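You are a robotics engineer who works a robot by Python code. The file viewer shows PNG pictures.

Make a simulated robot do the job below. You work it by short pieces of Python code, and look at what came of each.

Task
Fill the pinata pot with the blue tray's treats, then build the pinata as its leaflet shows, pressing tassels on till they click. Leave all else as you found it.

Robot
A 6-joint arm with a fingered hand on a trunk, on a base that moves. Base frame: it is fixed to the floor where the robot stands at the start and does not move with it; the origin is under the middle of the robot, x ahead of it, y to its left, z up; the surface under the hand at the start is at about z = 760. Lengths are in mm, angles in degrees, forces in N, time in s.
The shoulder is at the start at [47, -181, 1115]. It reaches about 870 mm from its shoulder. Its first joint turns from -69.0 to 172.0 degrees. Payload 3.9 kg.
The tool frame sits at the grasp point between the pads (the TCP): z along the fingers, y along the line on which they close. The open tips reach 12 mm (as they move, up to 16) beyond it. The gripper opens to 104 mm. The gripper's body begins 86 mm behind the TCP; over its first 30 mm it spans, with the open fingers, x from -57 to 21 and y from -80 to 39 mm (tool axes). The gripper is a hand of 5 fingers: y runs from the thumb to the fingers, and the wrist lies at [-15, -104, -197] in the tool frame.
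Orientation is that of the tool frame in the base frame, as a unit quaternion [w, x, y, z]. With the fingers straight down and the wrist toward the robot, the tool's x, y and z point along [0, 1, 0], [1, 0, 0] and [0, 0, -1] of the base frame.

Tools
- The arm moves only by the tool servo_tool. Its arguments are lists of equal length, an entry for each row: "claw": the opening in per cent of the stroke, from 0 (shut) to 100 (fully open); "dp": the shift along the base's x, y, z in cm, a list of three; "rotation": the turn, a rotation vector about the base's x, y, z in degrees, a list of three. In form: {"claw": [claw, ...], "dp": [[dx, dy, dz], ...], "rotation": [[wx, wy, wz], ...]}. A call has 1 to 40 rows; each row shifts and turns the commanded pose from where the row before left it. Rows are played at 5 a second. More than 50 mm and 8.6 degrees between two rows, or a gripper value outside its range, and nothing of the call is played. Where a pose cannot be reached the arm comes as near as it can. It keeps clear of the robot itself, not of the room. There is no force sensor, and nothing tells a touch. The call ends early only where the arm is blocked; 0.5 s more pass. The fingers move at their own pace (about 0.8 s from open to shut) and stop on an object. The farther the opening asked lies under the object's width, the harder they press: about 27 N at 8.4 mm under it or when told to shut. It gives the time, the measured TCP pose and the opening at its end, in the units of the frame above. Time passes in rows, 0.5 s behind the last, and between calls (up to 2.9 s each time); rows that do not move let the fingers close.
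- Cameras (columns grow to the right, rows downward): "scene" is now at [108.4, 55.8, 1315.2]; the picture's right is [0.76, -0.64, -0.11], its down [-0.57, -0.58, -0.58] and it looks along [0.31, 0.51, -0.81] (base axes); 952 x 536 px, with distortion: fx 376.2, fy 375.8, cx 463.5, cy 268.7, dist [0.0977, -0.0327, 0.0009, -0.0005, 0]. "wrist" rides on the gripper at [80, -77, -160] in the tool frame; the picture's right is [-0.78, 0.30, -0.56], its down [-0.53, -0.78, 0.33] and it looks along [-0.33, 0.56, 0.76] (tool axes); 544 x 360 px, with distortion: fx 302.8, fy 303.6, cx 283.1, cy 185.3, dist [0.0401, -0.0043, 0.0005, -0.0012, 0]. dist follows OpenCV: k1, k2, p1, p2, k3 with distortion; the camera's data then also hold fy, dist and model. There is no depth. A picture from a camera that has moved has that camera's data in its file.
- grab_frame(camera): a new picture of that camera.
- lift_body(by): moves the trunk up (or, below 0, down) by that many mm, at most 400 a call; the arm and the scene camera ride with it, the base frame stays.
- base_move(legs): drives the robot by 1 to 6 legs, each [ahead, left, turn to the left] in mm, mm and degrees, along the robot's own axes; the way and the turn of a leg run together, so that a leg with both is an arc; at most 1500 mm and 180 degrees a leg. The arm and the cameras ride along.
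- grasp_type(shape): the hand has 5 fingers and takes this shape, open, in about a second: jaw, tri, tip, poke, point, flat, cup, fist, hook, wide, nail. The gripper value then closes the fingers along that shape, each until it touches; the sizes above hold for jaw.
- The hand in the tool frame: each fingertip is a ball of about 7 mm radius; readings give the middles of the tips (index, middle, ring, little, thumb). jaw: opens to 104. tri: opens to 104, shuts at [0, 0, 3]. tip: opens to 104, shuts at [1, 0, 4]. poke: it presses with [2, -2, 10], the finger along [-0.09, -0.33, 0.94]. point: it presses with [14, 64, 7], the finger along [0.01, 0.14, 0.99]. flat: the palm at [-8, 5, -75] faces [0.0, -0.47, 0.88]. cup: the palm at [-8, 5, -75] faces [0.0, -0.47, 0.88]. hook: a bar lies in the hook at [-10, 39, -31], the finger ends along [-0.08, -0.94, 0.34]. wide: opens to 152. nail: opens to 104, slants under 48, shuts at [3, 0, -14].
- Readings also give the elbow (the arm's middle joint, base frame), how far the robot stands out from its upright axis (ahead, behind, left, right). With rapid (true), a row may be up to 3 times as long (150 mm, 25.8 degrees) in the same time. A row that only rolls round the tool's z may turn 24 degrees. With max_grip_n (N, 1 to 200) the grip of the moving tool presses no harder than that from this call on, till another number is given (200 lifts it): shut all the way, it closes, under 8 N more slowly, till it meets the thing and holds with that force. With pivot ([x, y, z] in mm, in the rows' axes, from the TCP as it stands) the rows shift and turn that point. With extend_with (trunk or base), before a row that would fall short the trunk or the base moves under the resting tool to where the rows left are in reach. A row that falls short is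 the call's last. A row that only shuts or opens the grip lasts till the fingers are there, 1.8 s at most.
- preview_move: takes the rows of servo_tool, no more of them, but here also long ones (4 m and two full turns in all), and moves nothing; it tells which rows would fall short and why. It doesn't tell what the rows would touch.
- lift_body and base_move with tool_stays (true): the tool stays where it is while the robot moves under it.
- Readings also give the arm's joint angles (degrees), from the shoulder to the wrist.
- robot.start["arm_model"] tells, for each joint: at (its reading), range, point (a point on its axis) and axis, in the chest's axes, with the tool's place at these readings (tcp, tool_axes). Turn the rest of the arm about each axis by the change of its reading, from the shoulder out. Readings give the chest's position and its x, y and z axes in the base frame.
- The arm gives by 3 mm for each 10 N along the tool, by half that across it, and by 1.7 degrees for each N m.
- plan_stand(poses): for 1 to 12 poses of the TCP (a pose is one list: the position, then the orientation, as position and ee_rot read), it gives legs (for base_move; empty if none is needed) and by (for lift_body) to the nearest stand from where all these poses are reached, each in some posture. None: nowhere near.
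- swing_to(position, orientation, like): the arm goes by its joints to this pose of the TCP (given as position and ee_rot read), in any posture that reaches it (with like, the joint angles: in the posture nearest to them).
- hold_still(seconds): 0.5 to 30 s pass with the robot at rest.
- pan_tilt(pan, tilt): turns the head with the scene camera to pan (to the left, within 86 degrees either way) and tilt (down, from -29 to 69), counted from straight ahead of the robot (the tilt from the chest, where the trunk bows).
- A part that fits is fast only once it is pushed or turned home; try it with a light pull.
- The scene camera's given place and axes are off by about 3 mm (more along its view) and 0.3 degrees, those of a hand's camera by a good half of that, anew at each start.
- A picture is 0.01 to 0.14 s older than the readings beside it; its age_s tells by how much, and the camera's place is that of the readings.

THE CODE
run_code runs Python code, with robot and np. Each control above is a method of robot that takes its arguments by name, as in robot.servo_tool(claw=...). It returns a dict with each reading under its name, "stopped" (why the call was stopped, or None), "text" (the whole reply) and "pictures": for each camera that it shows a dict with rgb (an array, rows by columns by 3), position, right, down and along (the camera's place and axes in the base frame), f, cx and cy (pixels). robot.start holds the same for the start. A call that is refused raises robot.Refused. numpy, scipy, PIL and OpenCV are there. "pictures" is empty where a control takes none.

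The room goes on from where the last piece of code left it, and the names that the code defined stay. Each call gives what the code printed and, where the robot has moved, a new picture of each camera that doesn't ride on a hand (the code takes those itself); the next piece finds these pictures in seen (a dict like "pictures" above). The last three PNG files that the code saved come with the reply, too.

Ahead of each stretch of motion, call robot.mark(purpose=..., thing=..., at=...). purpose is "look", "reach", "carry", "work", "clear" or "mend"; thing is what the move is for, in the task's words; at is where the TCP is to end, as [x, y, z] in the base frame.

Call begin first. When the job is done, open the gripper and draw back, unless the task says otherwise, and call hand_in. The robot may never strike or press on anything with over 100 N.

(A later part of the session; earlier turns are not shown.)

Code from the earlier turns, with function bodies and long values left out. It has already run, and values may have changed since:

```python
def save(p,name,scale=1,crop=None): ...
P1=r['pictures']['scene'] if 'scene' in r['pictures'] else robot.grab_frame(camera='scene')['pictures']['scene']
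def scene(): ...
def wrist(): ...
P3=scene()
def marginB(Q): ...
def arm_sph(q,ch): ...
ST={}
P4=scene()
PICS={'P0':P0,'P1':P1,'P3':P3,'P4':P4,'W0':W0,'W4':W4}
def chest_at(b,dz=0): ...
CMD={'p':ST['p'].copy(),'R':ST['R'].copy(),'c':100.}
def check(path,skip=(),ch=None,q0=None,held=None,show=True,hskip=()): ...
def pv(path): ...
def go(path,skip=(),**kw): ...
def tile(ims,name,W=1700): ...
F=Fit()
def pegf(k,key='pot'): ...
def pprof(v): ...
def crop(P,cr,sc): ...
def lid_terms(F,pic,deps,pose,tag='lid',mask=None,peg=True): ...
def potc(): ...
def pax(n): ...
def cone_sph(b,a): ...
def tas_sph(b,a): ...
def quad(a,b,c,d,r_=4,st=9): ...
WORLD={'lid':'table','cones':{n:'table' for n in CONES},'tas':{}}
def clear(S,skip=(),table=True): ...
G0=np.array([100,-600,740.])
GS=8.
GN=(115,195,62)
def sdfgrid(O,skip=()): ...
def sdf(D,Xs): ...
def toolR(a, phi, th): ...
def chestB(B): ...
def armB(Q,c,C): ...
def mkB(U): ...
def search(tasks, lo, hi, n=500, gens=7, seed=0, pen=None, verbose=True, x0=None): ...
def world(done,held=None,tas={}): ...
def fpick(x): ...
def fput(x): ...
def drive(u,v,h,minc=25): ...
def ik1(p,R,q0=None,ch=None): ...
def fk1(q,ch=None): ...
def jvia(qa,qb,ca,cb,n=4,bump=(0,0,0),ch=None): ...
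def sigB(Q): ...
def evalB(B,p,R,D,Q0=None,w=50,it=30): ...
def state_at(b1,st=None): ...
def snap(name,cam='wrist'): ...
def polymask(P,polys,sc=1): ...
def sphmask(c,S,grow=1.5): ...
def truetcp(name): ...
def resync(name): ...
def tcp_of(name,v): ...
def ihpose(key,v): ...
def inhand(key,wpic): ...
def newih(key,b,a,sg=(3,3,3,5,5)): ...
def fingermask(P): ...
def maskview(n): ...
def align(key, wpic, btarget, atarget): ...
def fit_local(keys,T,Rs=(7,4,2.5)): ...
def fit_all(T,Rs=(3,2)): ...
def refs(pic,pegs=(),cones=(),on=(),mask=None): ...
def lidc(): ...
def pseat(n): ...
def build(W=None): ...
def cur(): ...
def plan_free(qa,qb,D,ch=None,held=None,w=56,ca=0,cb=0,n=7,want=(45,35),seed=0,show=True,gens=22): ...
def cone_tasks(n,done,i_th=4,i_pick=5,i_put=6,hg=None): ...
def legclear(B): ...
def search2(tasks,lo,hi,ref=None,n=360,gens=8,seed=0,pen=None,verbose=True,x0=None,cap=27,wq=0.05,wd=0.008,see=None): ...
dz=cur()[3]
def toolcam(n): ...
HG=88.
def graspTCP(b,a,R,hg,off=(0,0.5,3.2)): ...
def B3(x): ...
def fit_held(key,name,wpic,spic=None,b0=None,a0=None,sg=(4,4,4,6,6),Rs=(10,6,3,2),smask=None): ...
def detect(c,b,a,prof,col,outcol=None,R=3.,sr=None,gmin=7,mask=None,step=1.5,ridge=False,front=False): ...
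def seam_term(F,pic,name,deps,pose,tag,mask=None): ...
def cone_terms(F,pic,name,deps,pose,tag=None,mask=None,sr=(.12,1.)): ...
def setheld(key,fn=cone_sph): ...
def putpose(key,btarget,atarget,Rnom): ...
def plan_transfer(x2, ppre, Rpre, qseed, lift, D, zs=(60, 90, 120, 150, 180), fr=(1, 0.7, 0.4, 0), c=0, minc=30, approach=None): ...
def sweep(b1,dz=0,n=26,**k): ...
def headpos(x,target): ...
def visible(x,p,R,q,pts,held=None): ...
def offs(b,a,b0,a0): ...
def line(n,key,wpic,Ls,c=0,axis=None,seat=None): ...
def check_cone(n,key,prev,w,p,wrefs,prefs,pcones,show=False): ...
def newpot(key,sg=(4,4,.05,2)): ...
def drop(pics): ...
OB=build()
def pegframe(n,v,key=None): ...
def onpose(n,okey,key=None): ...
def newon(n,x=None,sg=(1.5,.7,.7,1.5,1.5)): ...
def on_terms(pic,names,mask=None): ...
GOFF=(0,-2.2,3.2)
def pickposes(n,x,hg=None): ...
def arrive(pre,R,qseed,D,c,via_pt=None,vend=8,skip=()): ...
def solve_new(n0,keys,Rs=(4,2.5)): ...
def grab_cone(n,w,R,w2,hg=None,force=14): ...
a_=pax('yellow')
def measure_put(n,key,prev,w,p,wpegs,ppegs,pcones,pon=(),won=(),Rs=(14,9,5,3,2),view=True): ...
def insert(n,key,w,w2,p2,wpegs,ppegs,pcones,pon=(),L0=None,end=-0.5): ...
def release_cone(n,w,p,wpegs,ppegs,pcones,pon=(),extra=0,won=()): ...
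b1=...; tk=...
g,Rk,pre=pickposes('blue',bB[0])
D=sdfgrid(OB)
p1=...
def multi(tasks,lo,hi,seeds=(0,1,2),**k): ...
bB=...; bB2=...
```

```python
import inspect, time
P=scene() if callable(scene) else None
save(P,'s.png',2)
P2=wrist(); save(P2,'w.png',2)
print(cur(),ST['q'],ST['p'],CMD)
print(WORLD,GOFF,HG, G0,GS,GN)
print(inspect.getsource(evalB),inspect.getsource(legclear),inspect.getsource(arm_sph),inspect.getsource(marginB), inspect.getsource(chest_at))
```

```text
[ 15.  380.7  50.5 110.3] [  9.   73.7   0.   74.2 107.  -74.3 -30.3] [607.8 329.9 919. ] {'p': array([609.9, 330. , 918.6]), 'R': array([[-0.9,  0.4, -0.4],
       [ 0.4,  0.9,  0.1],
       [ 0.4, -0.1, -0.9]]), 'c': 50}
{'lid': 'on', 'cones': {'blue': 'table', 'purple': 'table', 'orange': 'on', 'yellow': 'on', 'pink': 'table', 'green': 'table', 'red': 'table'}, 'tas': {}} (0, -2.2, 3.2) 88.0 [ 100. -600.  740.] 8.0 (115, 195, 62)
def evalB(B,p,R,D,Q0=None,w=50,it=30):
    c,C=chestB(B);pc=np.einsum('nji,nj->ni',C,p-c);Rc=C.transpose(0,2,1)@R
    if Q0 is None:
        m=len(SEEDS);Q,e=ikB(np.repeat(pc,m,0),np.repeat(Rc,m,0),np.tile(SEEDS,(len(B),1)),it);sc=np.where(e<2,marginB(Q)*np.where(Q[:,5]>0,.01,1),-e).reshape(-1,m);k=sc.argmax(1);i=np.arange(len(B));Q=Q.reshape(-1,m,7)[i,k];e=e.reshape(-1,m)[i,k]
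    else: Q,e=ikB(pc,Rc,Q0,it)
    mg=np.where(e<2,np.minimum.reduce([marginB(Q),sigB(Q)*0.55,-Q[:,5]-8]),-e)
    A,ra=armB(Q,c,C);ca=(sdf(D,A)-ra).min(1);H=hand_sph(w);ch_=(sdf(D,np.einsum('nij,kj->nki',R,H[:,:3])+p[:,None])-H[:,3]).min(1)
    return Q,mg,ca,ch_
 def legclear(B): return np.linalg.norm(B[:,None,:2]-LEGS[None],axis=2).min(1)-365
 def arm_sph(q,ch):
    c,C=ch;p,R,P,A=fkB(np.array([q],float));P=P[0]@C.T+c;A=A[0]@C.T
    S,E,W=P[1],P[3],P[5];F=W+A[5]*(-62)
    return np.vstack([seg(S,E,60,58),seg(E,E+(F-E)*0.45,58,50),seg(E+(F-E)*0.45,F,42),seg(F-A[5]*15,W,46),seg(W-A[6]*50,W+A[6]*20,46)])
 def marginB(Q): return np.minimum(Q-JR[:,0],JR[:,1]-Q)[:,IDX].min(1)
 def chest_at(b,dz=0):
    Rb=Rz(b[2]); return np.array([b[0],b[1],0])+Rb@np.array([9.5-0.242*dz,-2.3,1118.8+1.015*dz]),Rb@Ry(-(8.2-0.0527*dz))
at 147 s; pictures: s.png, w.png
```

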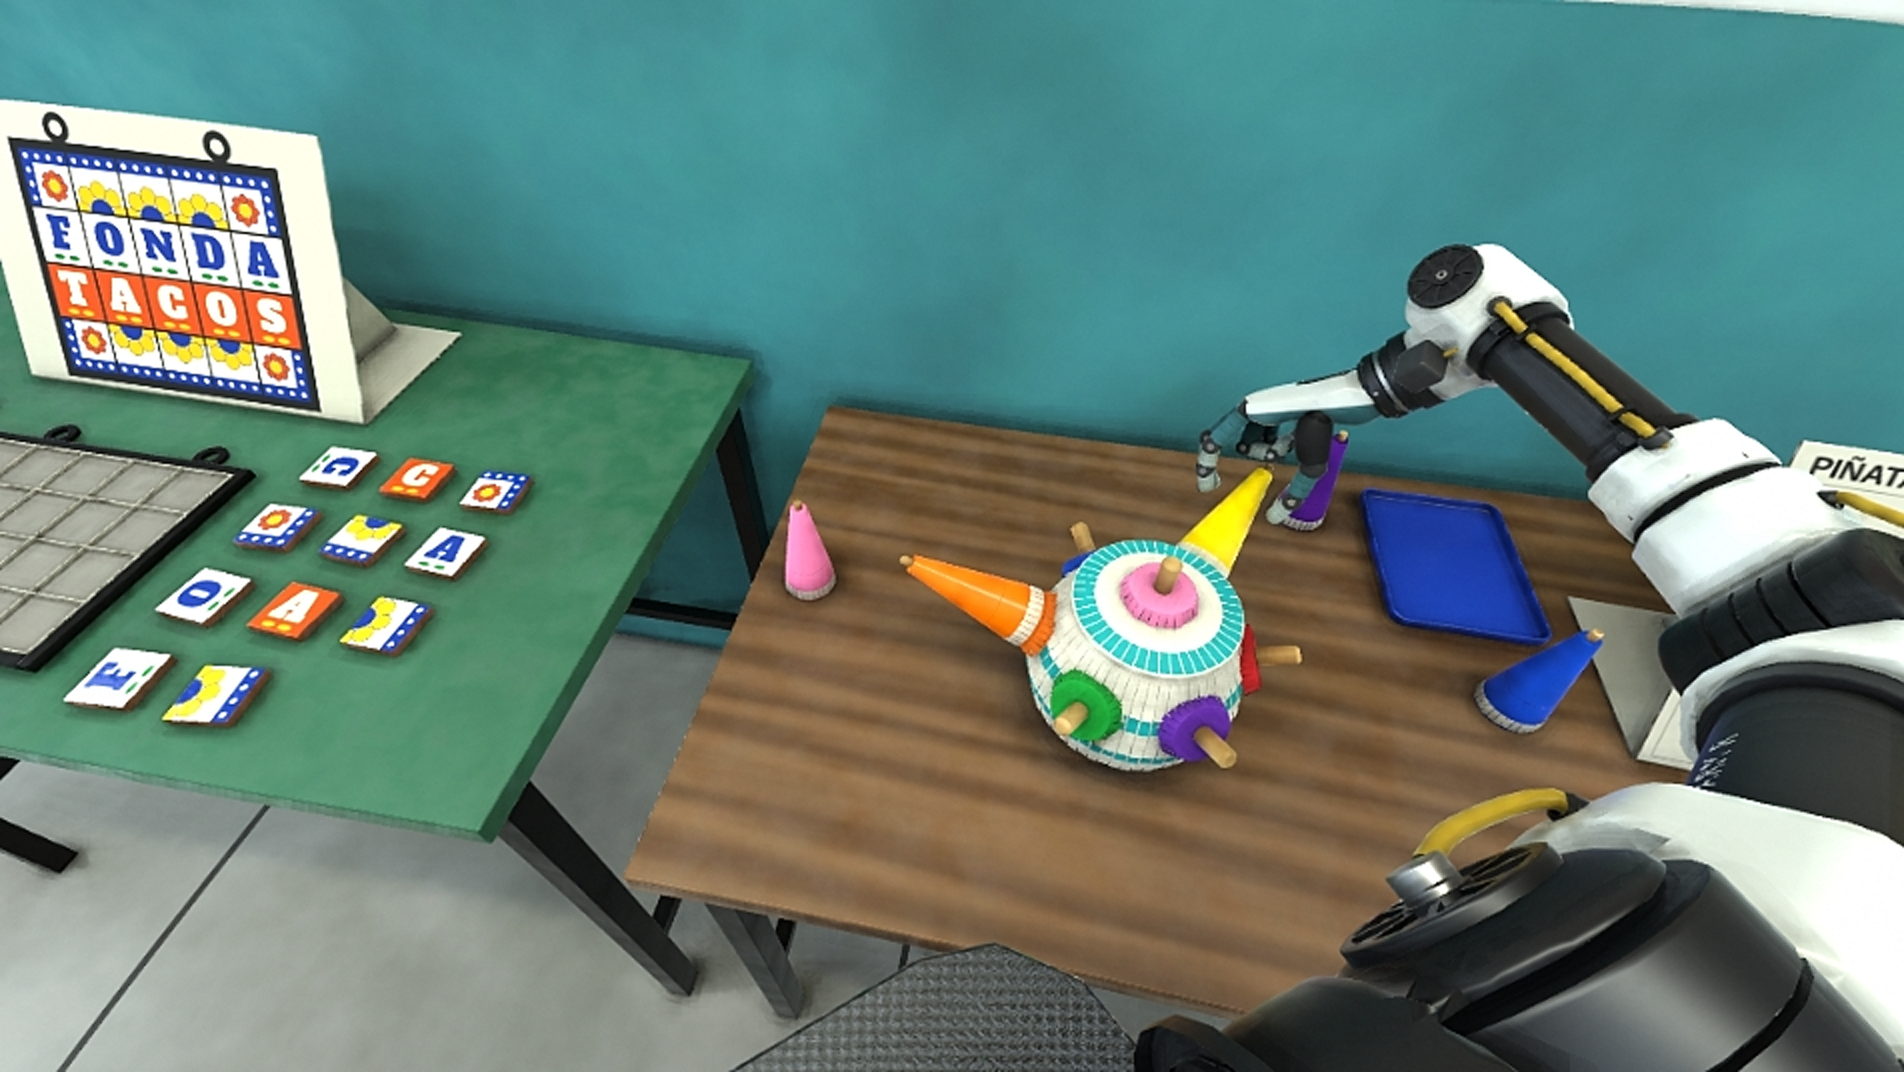

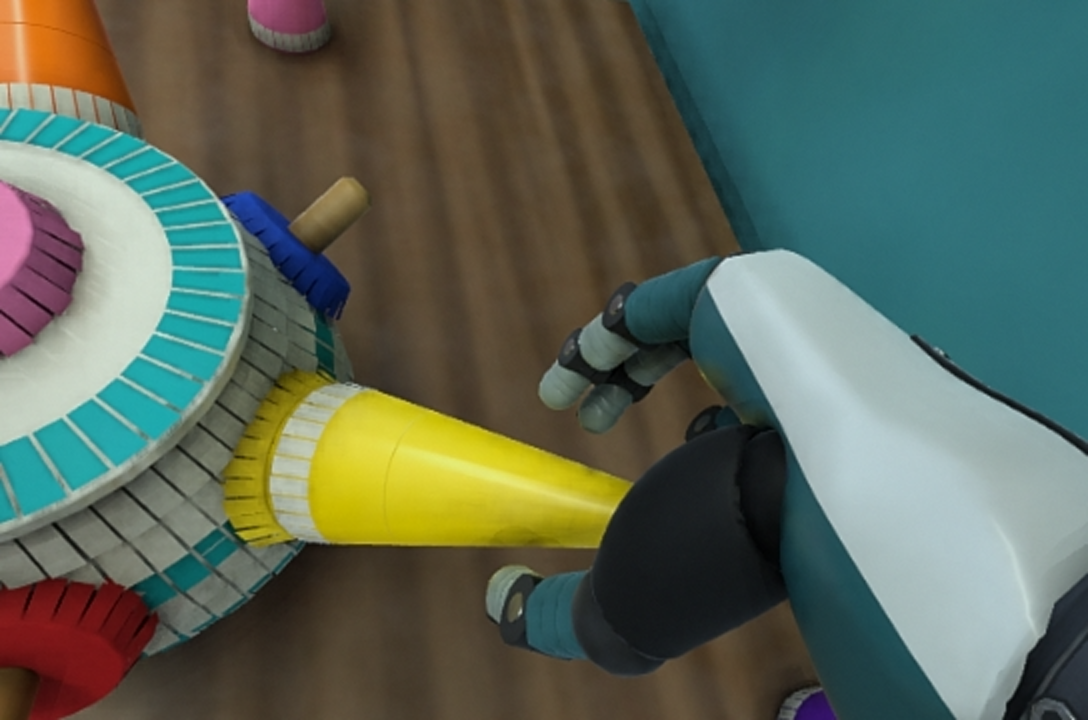

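```python
import os
print(list(PICS.keys()))
print([f for f in os.listdir('.') if f.endswith('.png')])
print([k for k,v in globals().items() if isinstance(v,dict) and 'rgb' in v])
save(robot.start['pictures']['scene'],'s.png',2)
```

```text
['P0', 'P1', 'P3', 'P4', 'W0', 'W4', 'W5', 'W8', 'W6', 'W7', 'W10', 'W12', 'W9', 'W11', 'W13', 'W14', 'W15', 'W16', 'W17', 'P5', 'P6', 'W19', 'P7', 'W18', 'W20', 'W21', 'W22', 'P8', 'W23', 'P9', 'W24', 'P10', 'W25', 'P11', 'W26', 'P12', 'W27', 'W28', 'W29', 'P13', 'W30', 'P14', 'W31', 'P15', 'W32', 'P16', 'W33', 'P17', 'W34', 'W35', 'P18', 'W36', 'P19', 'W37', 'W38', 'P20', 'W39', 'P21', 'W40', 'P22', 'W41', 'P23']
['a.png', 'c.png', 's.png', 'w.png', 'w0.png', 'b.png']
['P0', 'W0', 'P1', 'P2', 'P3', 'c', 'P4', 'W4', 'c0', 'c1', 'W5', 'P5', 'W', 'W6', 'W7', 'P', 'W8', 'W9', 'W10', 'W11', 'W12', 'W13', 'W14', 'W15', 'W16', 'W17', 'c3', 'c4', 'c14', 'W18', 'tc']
at 147 s; pictures: s.png
```

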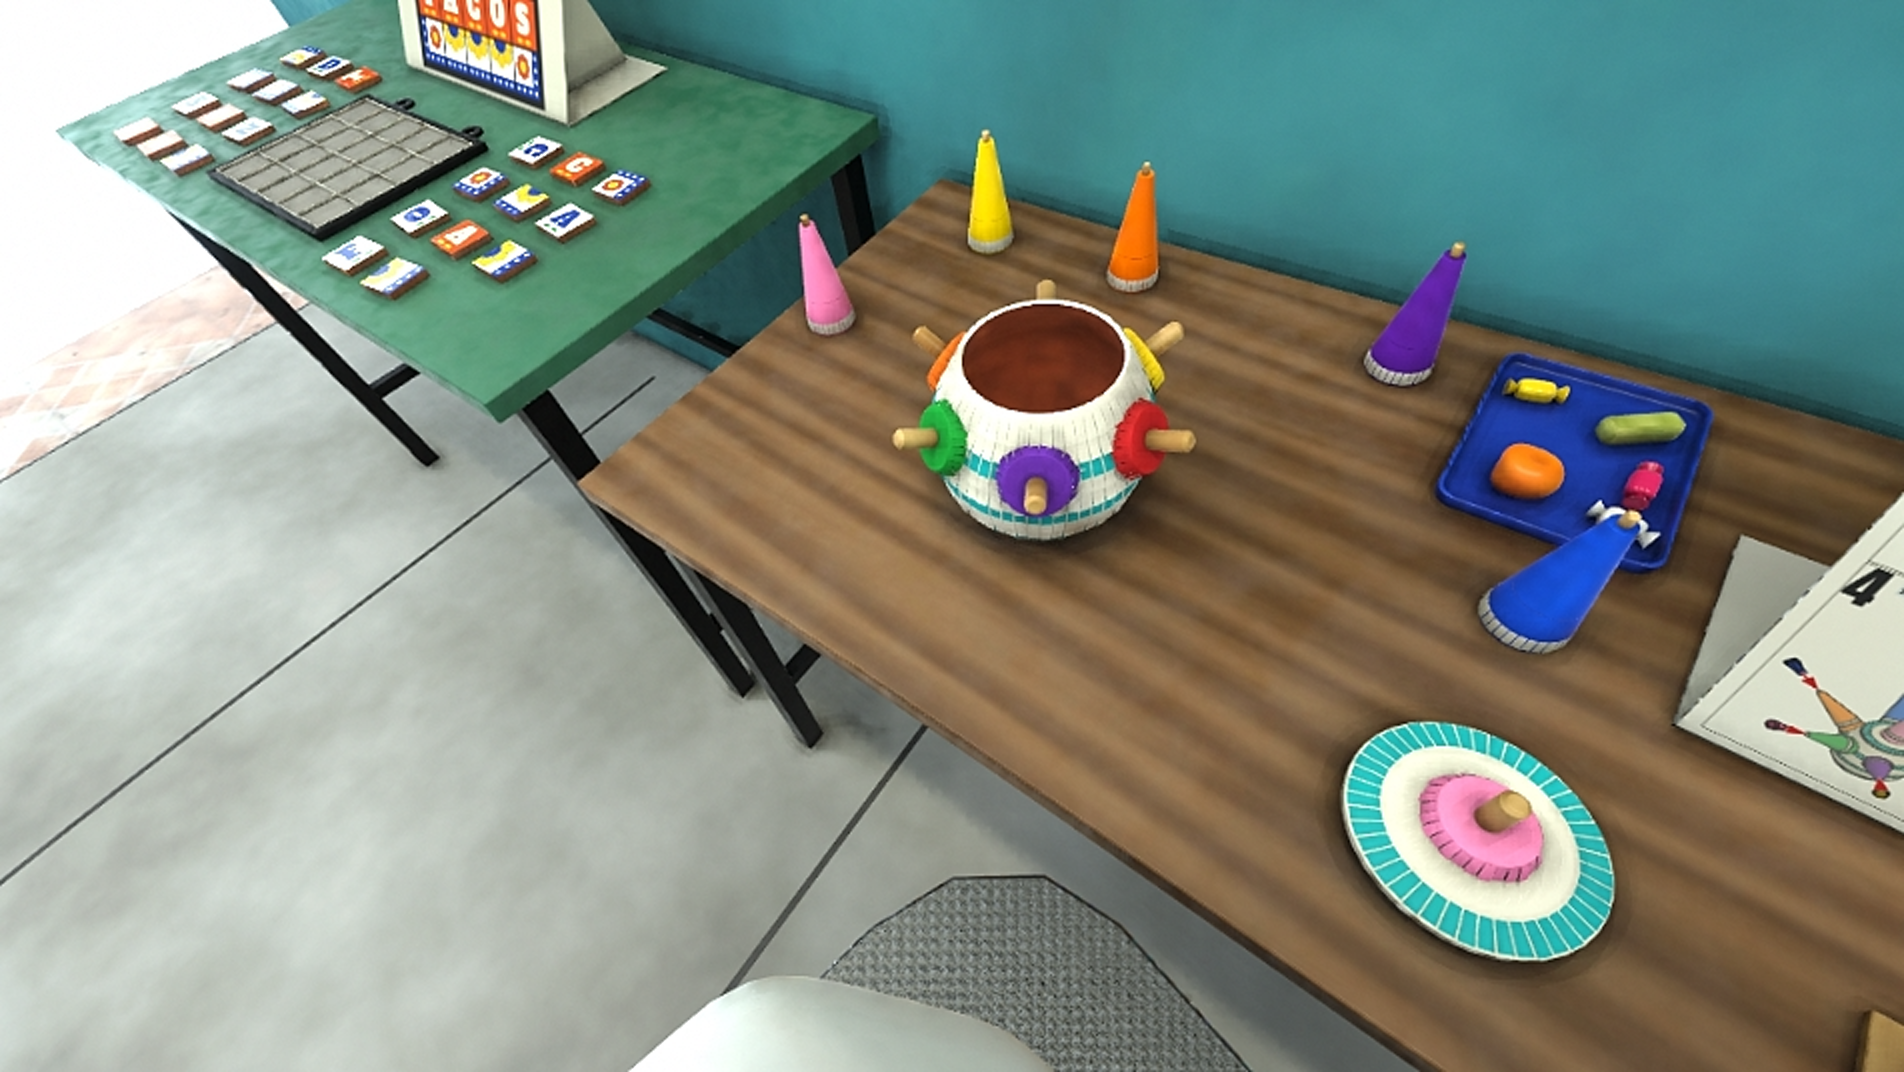

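```python
save(P1,'a.png',2);save(P2 if 'rgb' in P2 and P2['rgb'].shape[1]>900 else P3,'b.png',2);save(P4,'c.png',2)
```

```text
at 147 s; pictures: a.png, b.png, c.png
```

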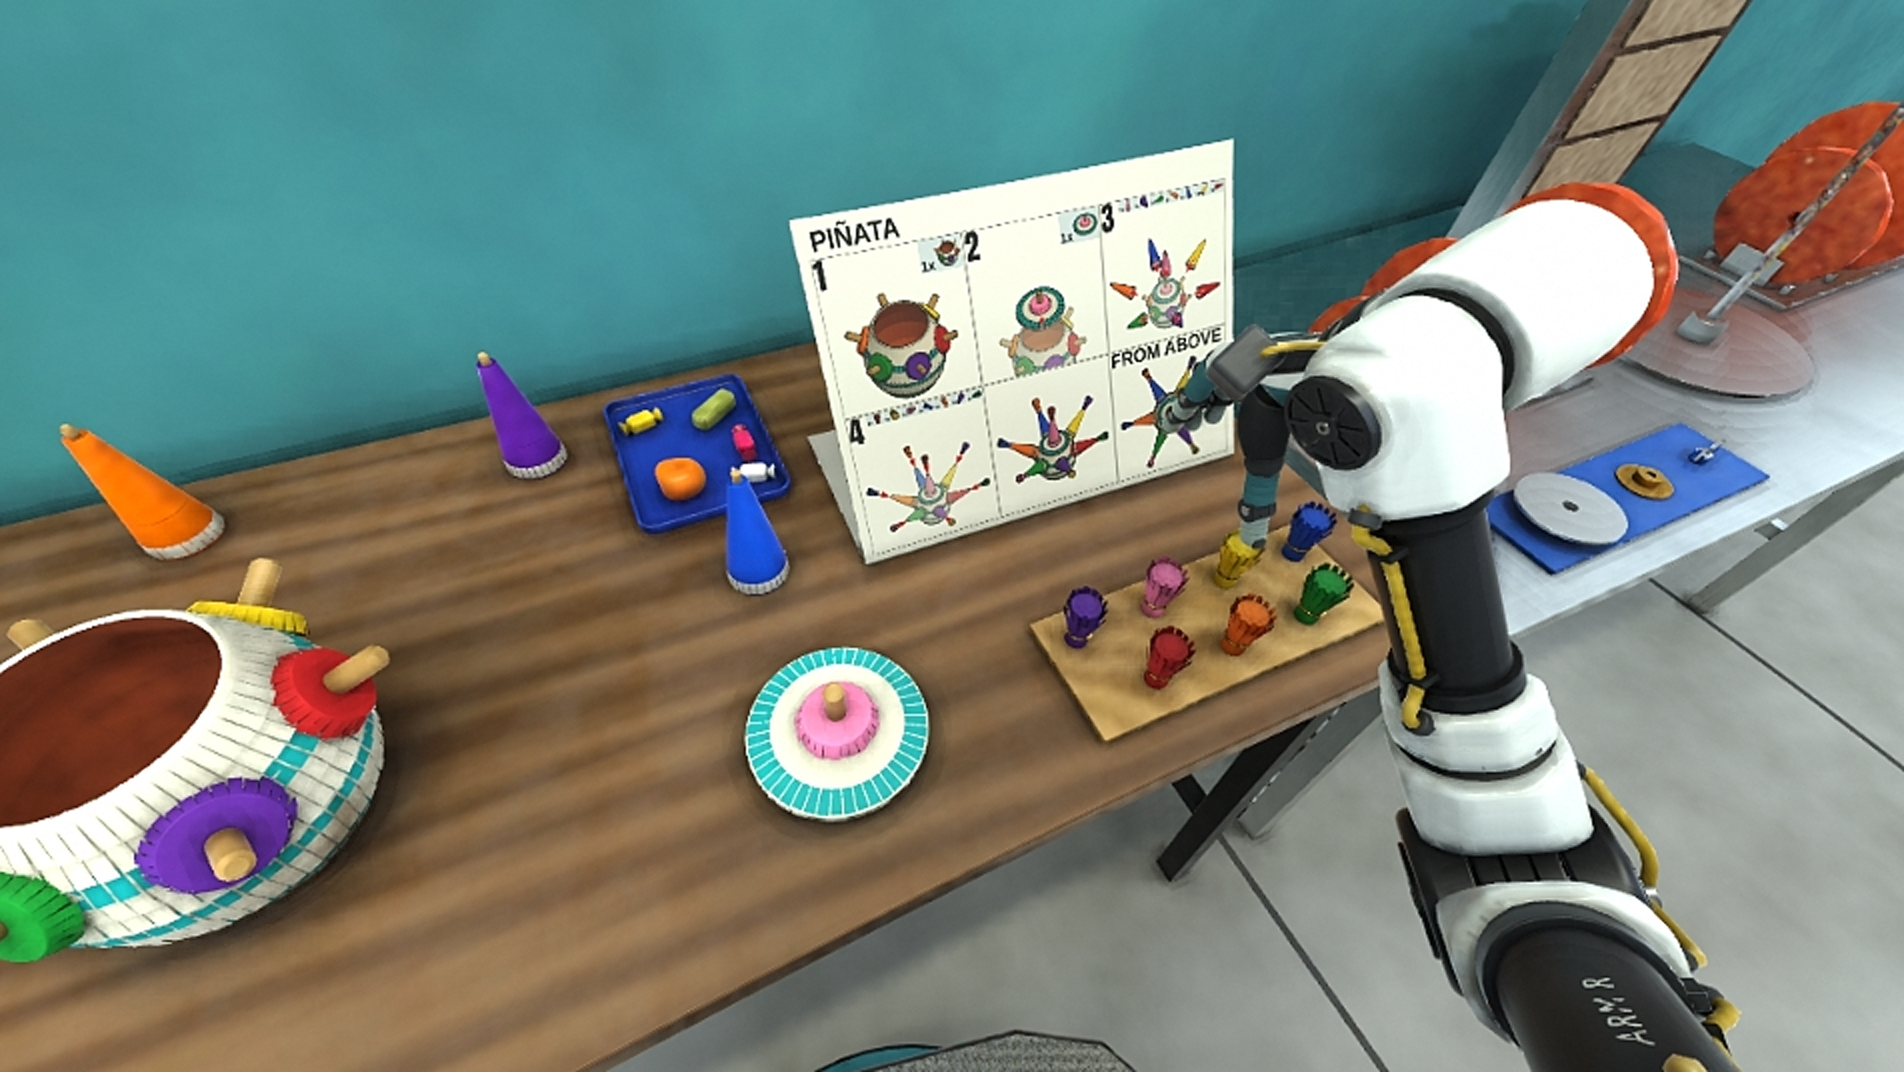

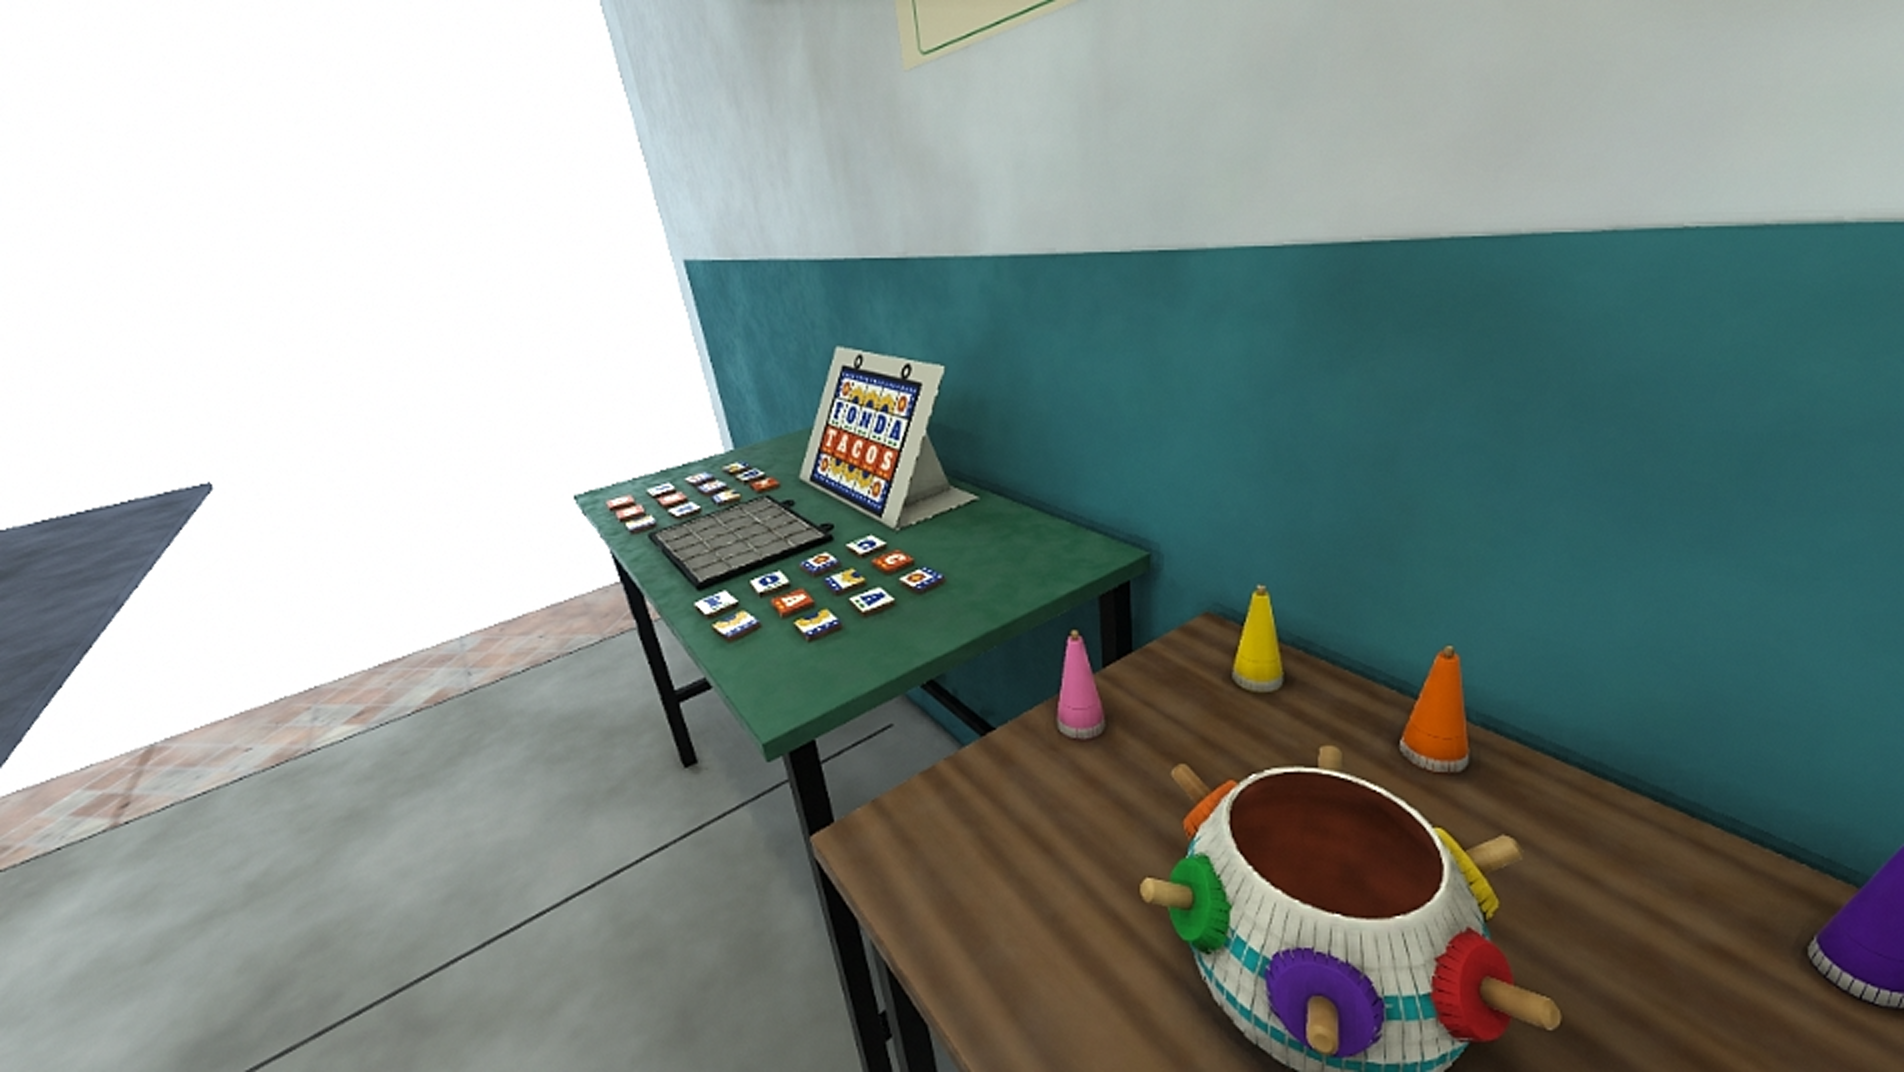

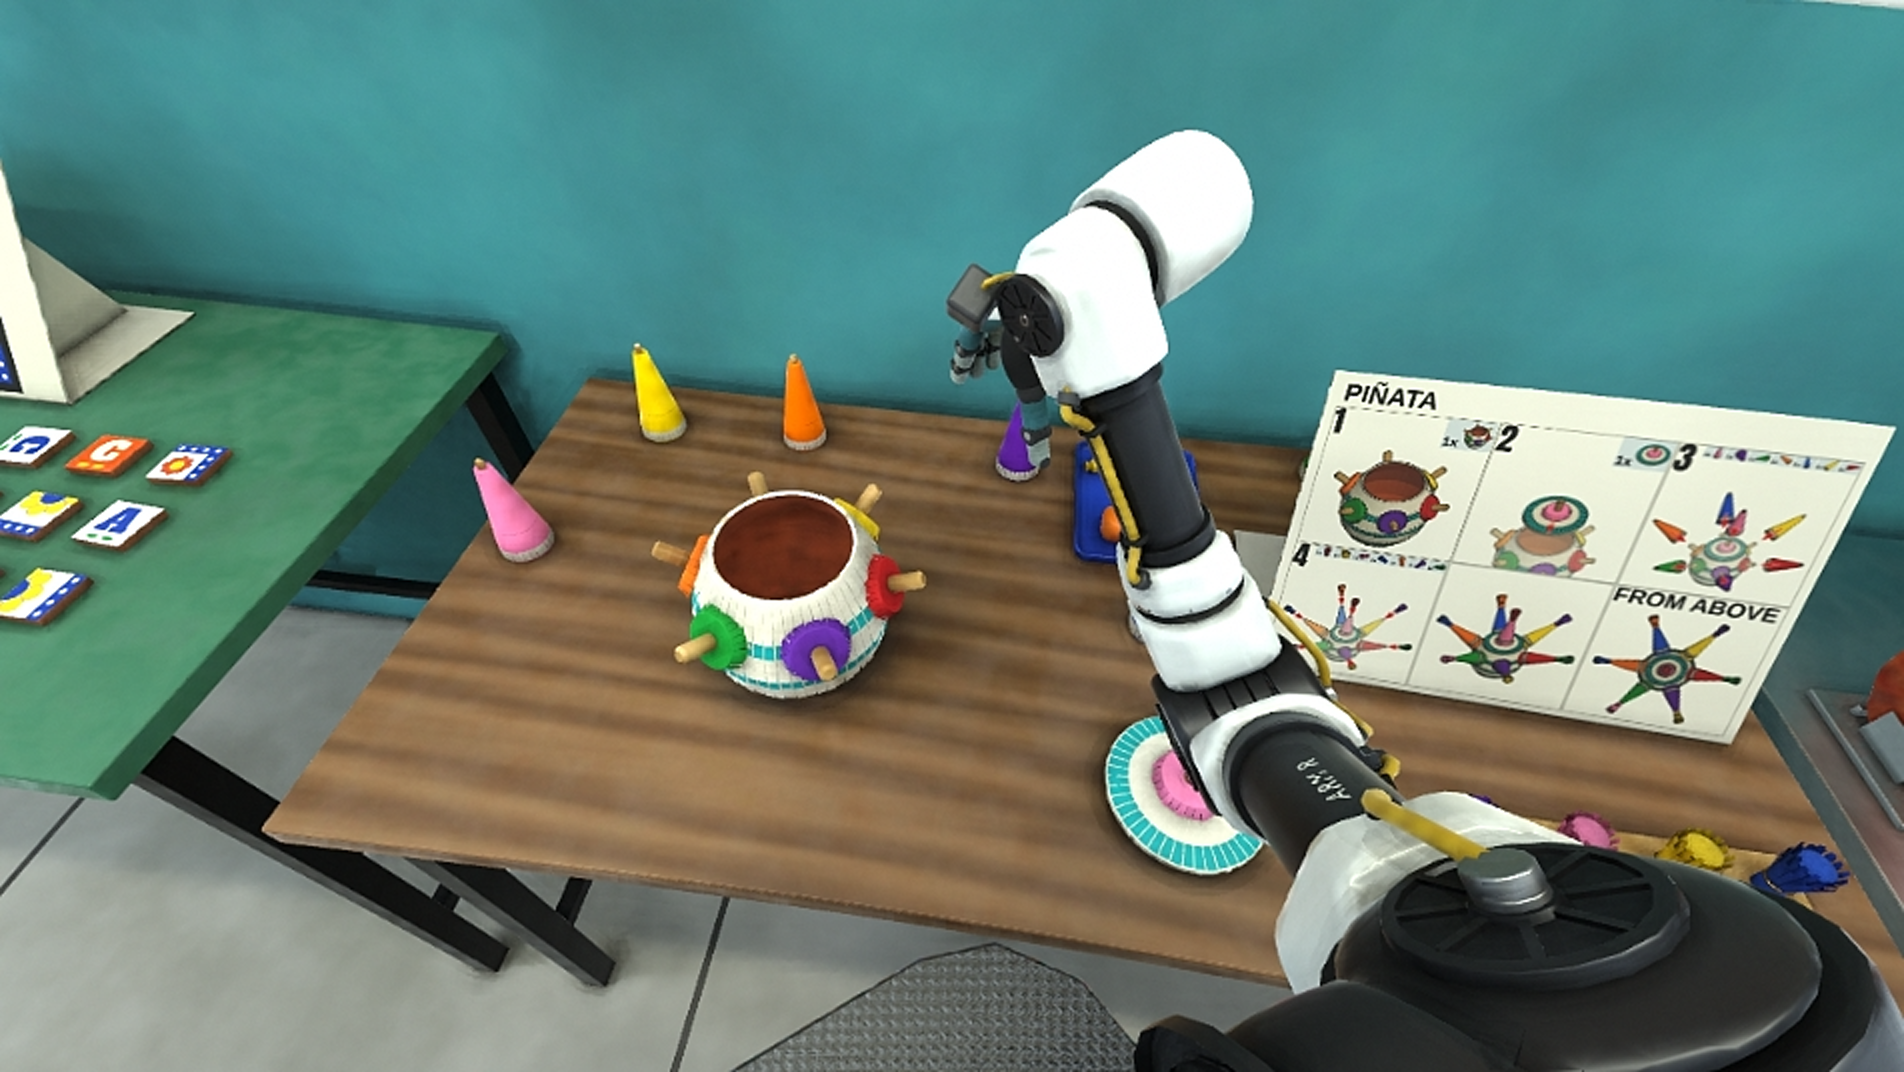

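```python
print(bB[0],bB2[0]);print(bB[2],bB2[2])
g,Rk,pre=pickposes('blue',bB[0]);print(g,pre,Rk)
OB=build();D=sdfgrid(OB)
lift=-CMD['R'][:,2]*45+pax('yellow')*10
p1,qp=plan_transfer(bB[0],pre,Rk,bB[2][1][0],lift,D,c=52,minc=40)
check(p1);print(qp)
```

```text
[ 20.  367.2   1.5 109.3  75.   80.    0. ] [ 19.7 207.9  75.4 109.3  75.    0.   93. ]
[(array([  14.9,   28. ,    0. ,   77.2,   87.9,  -37. , -143.5]), 29.0, 90.0, 26.0), (array([  14.3,   31.9,    0. ,   91.8,   73.9,  -39.3, -120.9]), 31.0, 90.0, 80.0)] [(array([  0.7,  72.1,   0. ,  87.4, 104.5, -66.5, -70.3]), 30.0, 90.0, 46.0), (array([ 27.9,  56.7,   0. ,  69.2,  85.4, -87.8, -74.5]), 27.0, 89.0, 103.0)]
[588.4  35.2 850.5] [555.1  41.  904.5] [[-0.3  0.2  1. ]
 [ 0.   1.  -0.2]
 [-1.   0.  -0.3]]
[(668, 0.4, 120, 56), (674, 0.7, 120, 57), (691, 0, 90, 46), (861, 1, 180, 42)]
mid [ 634.1  456.2 1004.7] after drive [ 461.6 -115.  1004.7]
rows 10 ikerr 0.0 at 9 margin 31.0 at 2 maxdq 5.0 qend [ 26.  64.   0.  87.  92. -73. -54.] 
  near [((9, 0), 'hand_cone_yellow')]
[  10.7   32.2    0.    97.3   74.   -34.6 -121.3]
at 147 s; pictures: none, as the robot has not moved
```

```python
go(p1)
robot.mark(purpose='reach',thing='blue cone',at=g.tolist())
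drive(*bB[0][:3],minc=35)
arrive(pre,Rk,qp,D,54)
snap('W42');save(PICS['W42'],'w.png',2)
```

```text
rows 10 ikerr 0.0 at 9 margin 31.0 at 2 maxdq 5.0 qend [ 26.  64.   0.  87.  92. -73. -54.] 
  near [((9, 0), 'hand_cone_yellow')]
t 150.0 p [ 633.2  455.5 1004.4] err [-0.9 -0.7 -0.3] [-0.   0.2  0.2] w 53.5 q [ 25.  65.   0.  88.  93. -72. -54.] stopped None
sweep ('cone_yellow', 55) legs 8 max u 20
base [-59.1 362.3   1.4] uv [ 22.6 366.4] p [ 462.1 -113.6 1005.9] stopped None t 152.7 out [555.0, 298.0, 294.0, 627.0]
free: cost,arm,hand,margin,sig,len,rot [423, 90, 38, 39, 67, 208, 67]
rows 12 ikerr 0.1 at 5 margin 39.0 at 11 maxdq 10.0 qend [  10.   33.    0.   98.   75.  -34. -121.] 
  near [((38, 11), 'hand_cone_blue')]
t 155.4 p [555.4  42.  903.9] err [ 0.3  1.  -0.6] [0.  0.1 0.2] w 55.0 q [  10.   33.    0.   99.   74.  -34. -120.] stopped None
at 155 s; pictures: scene, w.png
```

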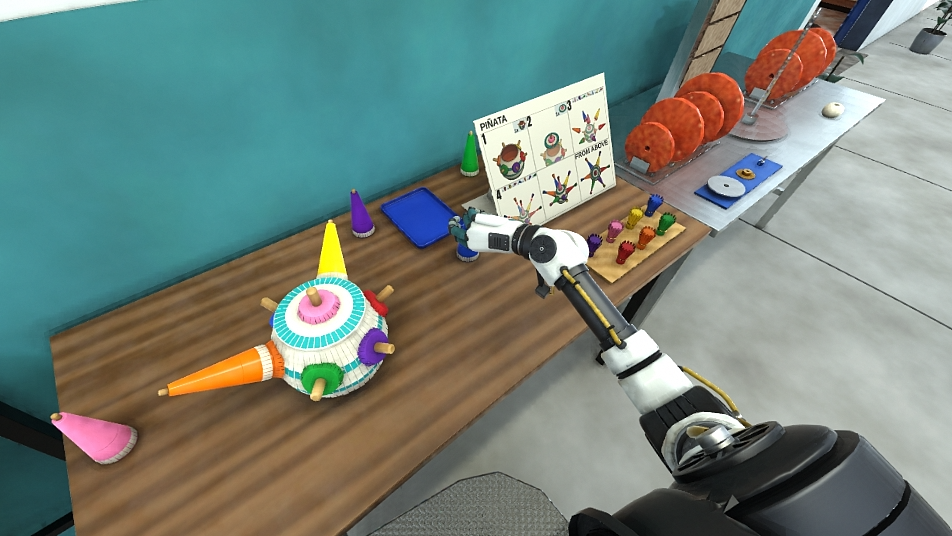

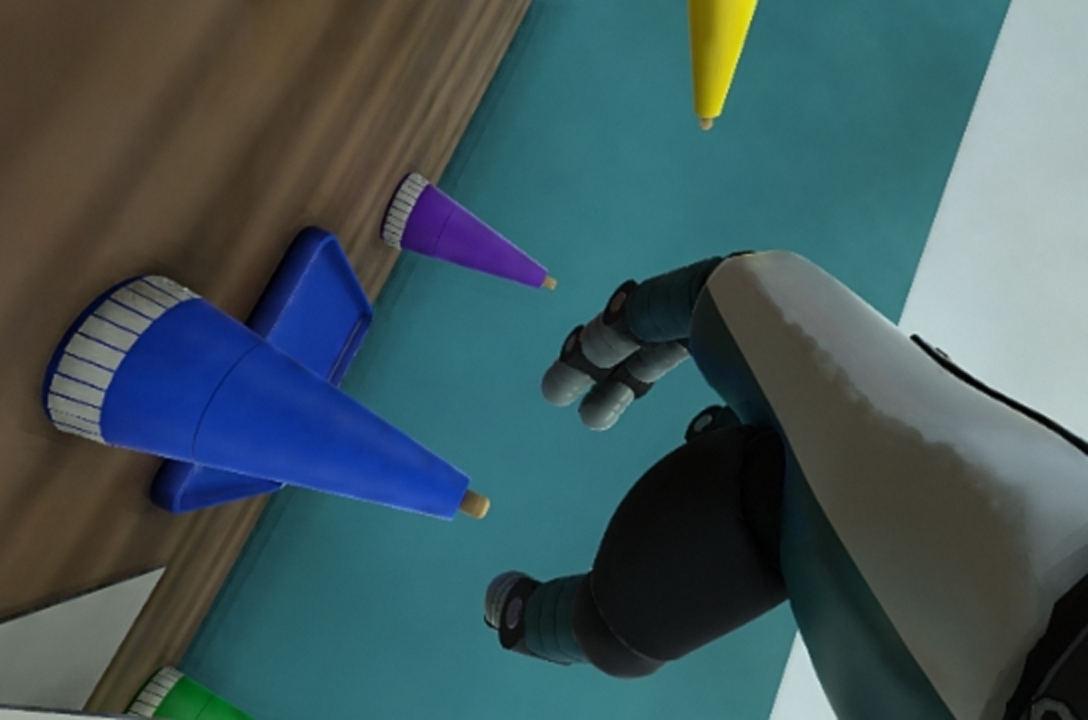

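```python
snap('P24','scene')
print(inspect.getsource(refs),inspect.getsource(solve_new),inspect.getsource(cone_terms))
n0=len(F.T);print(F.v['c_blue']);refs('W42',[],['blue','purple'],mask=fingermask(PICS['W42']));solve_new(n0,['W42']);F.solve(1);F.show('c_blue','W42')
tile([F.view('W42',None,3)],'a.png',1500)
```

```text
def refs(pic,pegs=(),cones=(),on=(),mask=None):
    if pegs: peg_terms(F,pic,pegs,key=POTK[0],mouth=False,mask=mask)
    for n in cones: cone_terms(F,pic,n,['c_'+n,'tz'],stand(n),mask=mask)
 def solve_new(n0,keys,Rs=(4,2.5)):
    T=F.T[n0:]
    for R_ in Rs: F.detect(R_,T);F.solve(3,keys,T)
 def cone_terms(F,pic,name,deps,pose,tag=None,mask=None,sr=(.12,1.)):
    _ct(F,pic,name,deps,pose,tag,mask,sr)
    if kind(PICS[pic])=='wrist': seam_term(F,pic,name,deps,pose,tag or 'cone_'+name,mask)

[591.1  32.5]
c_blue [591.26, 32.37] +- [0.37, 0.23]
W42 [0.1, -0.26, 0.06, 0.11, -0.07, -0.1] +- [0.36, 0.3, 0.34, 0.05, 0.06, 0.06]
at 155 s; pictures: a.png
```

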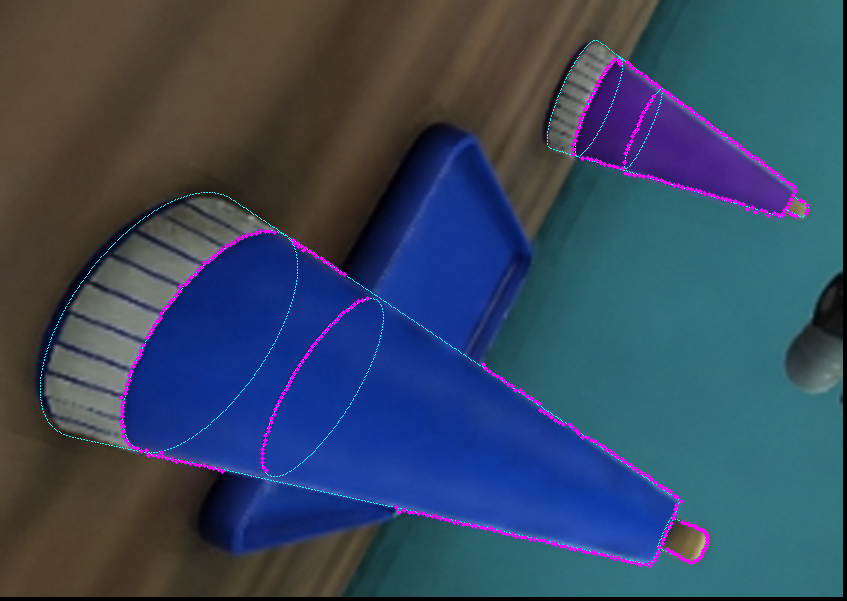

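```python
del F.T[n0:]
k=grab_cone('blue','W42',Rk,'W43')
tile([F.view('W43',None,3)],'a.png',1200)
D=sdfgrid(OB);a=pax('blue')
ppre,Rpre=putpose(k,pseat('blue')+a*60,a,toolR(a,bB2[0][6],bB2[0][4]))
p1,qp=plan_transfer(bB2[0],ppre,Rpre,bB2[2][1][0],[0,0,40],D,minc=45);check(p1);print(ppre,qp)
```

```text
true tcp [555.3  42.1 904.2] cmd [555.1  41.  904.5] [0.1 0.1 0.2]
c_blue [591.19, 32.39] +- [0.38, 0.24]
W42 [0.19, -0.04, -0.03, 0.02, -0.04, -0.09] +- [0.38, 0.34, 0.39, 0.08, 0.08, 0.06]
rows 7 ikerr 0.1 at 5 margin 31.0 at 5 maxdq 5.0 qend [  19.   28.    0.   79.   86.  -36. -141.] 
  near [((27, 6), 'hand_table')]
t 158.3 p [588.5  34.9 850.9] err [-0.  -0.2  0.4] [-0.1 -0.3  0.2] w 21.0 q [  18.   28.    0.   81.   86.  -36. -141.] stopped None
[[9.7, 17.8, 4.7], [-8.9, 15.8, 3.3], [-25.4, -7.5, -55.8], [-36.4, -8.5, -62.5], [0.1, -21.1, 3.5]]
ih_W43 base [85.6 -3.3 25.3] tilt 75.8 -0.3 axis at pads [-0.1 -3.7  3.5] sd [0.25, 0.38, 0.84, 0.25, 0.44]
[590.7  31.2 761.7] [ 0.4 -0.3 57.3] stood at [591.2  32.4]
[(534, 1, 150, 46)]
free: cost,arm,hand,margin,sig,len,rot [511, 90, 29, 20, 67, 283, 68]
mid [ 435.3 -153.8 1031.9] after drive [ 606.4  538.5 1031.9]
rows 13 ikerr 0.1 at 12 margin 21.0 at 12 maxdq 11.0 qend [ 39.  61.   0.  76.  88. -94. -65.] 
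  near [((-4, 0), 'held_table'), ((34, 0), 'hand_table')]
[606.4 538.5 941.9] [ 30.3  58.    0.   73.   86.9 -86.  -72.6]
at 158 s; pictures: scene, a.png
```

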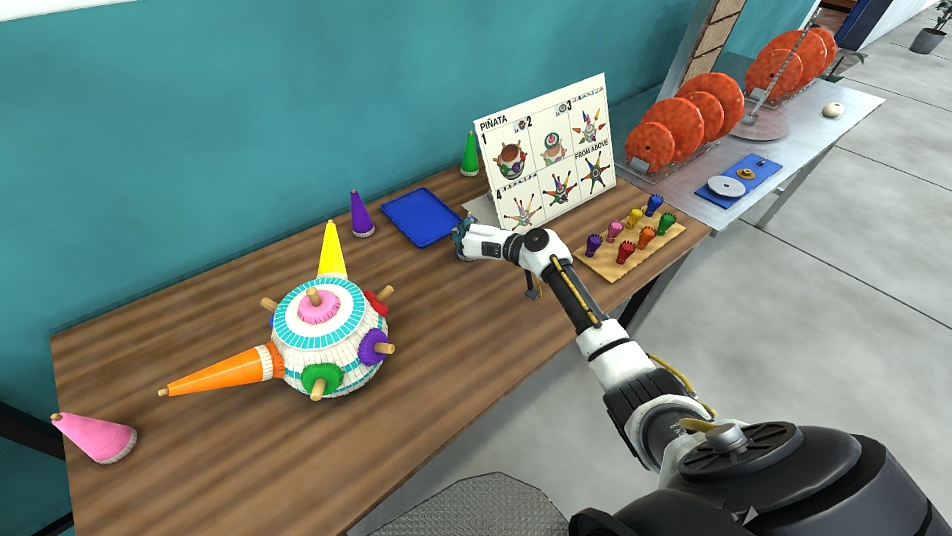

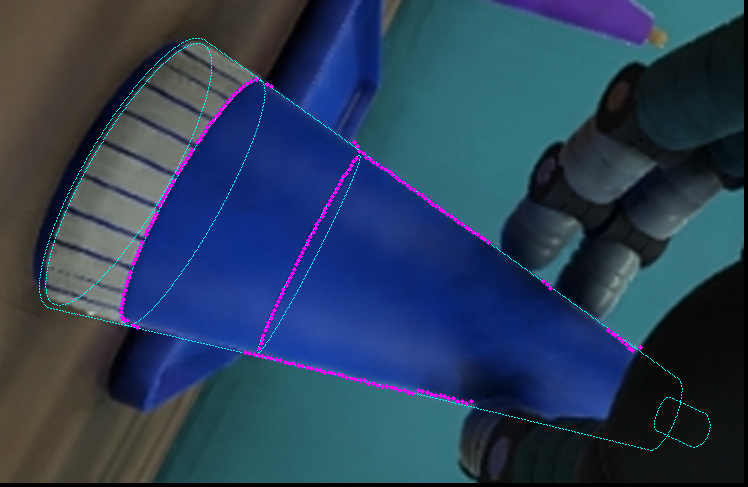

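```python
robot.mark(purpose='carry',thing='blue cone',at=ppre.tolist())
go(p1);drive(*bB2[0][:3],minc=35);arrive(ppre,Rpre,qp,D,0)
snap('W44');snap('P25','scene');save(PICS['W44'],'w.png',2)
```

```text
rows 13 ikerr 0.1 at 12 margin 21.0 at 12 maxdq 11.0 qend [ 39.  61.   0.  76.  88. -94. -65.] 
  near [((-4, 0), 'held_table'), ((34, 0), 'hand_table')]
t 161.4 p [ 434.3 -154.9 1032.1] err [-1.  -1.1  0.2] [-0.   0.2  0.3] w 19.0 q [ 38.  62.   0.  78.  89. -94. -64.] stopped None
sweep ('cone_yellow', 46) legs 11 max u 23
base [-26.9 208.   75.9] uv [ 19.9 208.8] p [ 603.8  544.4 1032.1] stopped None t 164.9 out [529.0, 303.0, 284.0, 665.0]
rows 6 ikerr 0.0 at 5 margin 21.0 at 0 maxdq 3.0 qend [ 28.  60.   0.  74.  89. -85. -72.] 
  near [((15, 5), 'held_peg_blue')]
t 166.7 p [606.7 537.  942.2] err [ 0.3 -1.5  0.3] [-0.3 -0.1  0.1] w 19.0 q [ 28.  61.   0.  76.  89. -84. -71.] stopped None
at 167 s; pictures: scene, w.png
```

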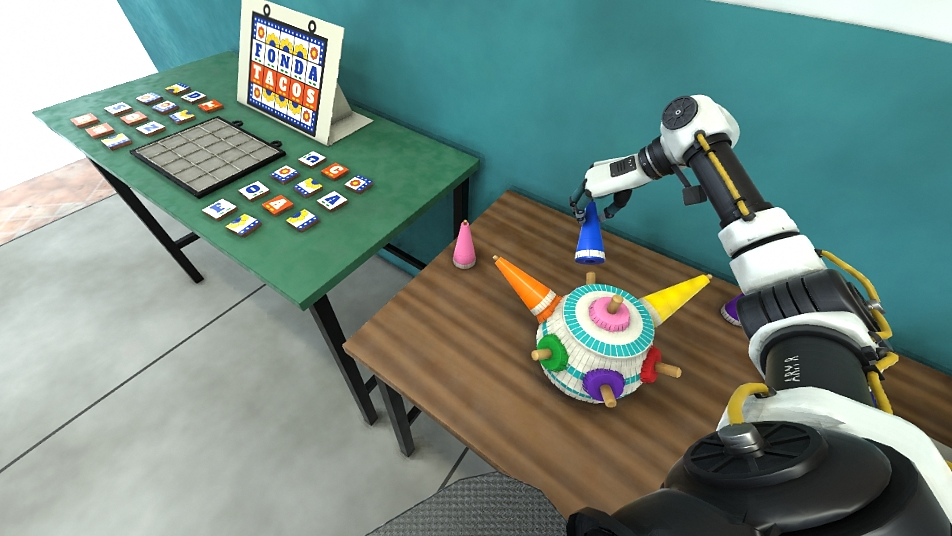

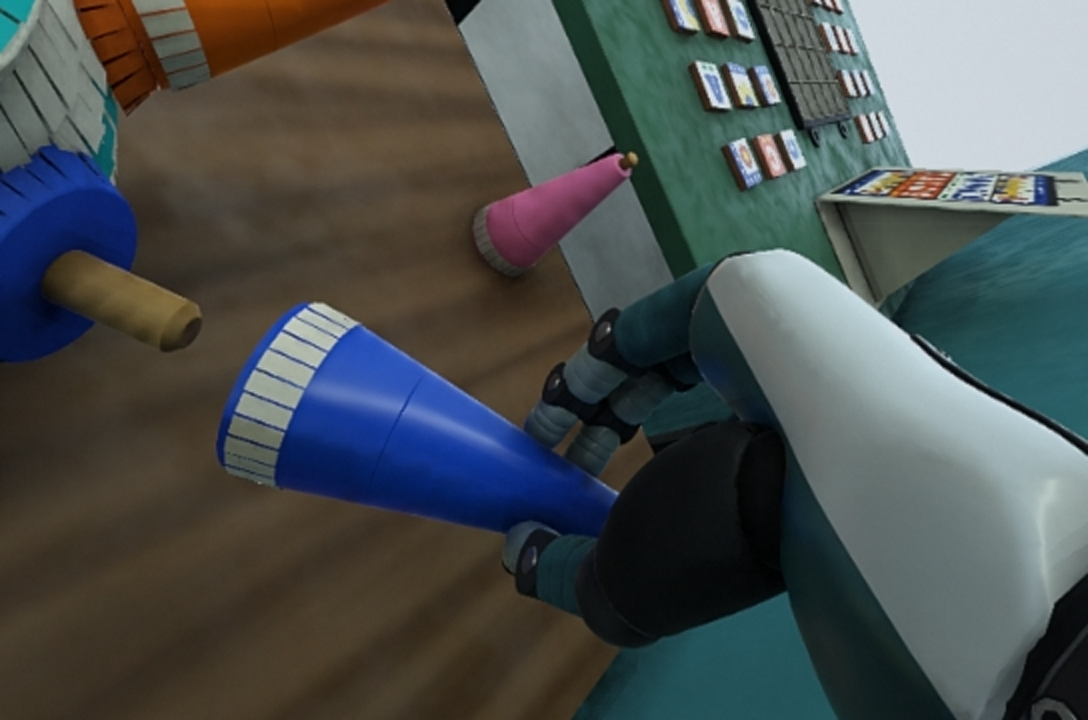

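```python
measure_put('blue','ih_W44',k,'W44','P25',['blue'],['blue','green','purple','red'],['pink'],['orange','yellow'])
```

```text
ih_W44 base [83.8 -2.3 34.3] tilt 72.2 0.5 axis at pads [-1.3 -1.5  7.1] sd [0.19, 0.19, 0.4, 0.17, 0.33]
W44 [0.4, 0.22, 0.52, 0.01, -0.05, 0.02] +- [0.43, 0.38, 0.45, 0.08, 0.08, 0.08]
P25 [-0.05, 0.09, 0.08, -0.04, 0.0, -0.01] +- [0.48, 0.49, 0.43, 0.04, 0.04, 0.05]
pot_W41 [437.72, 378.92, 829.61, 222.49] +- [0.34, 0.28, 0.05, 0.07]
along 59.9 side -0.2 vert -8.7 | tilt side -0.8 vert 3.6
at 167 s; pictures: a.png
```

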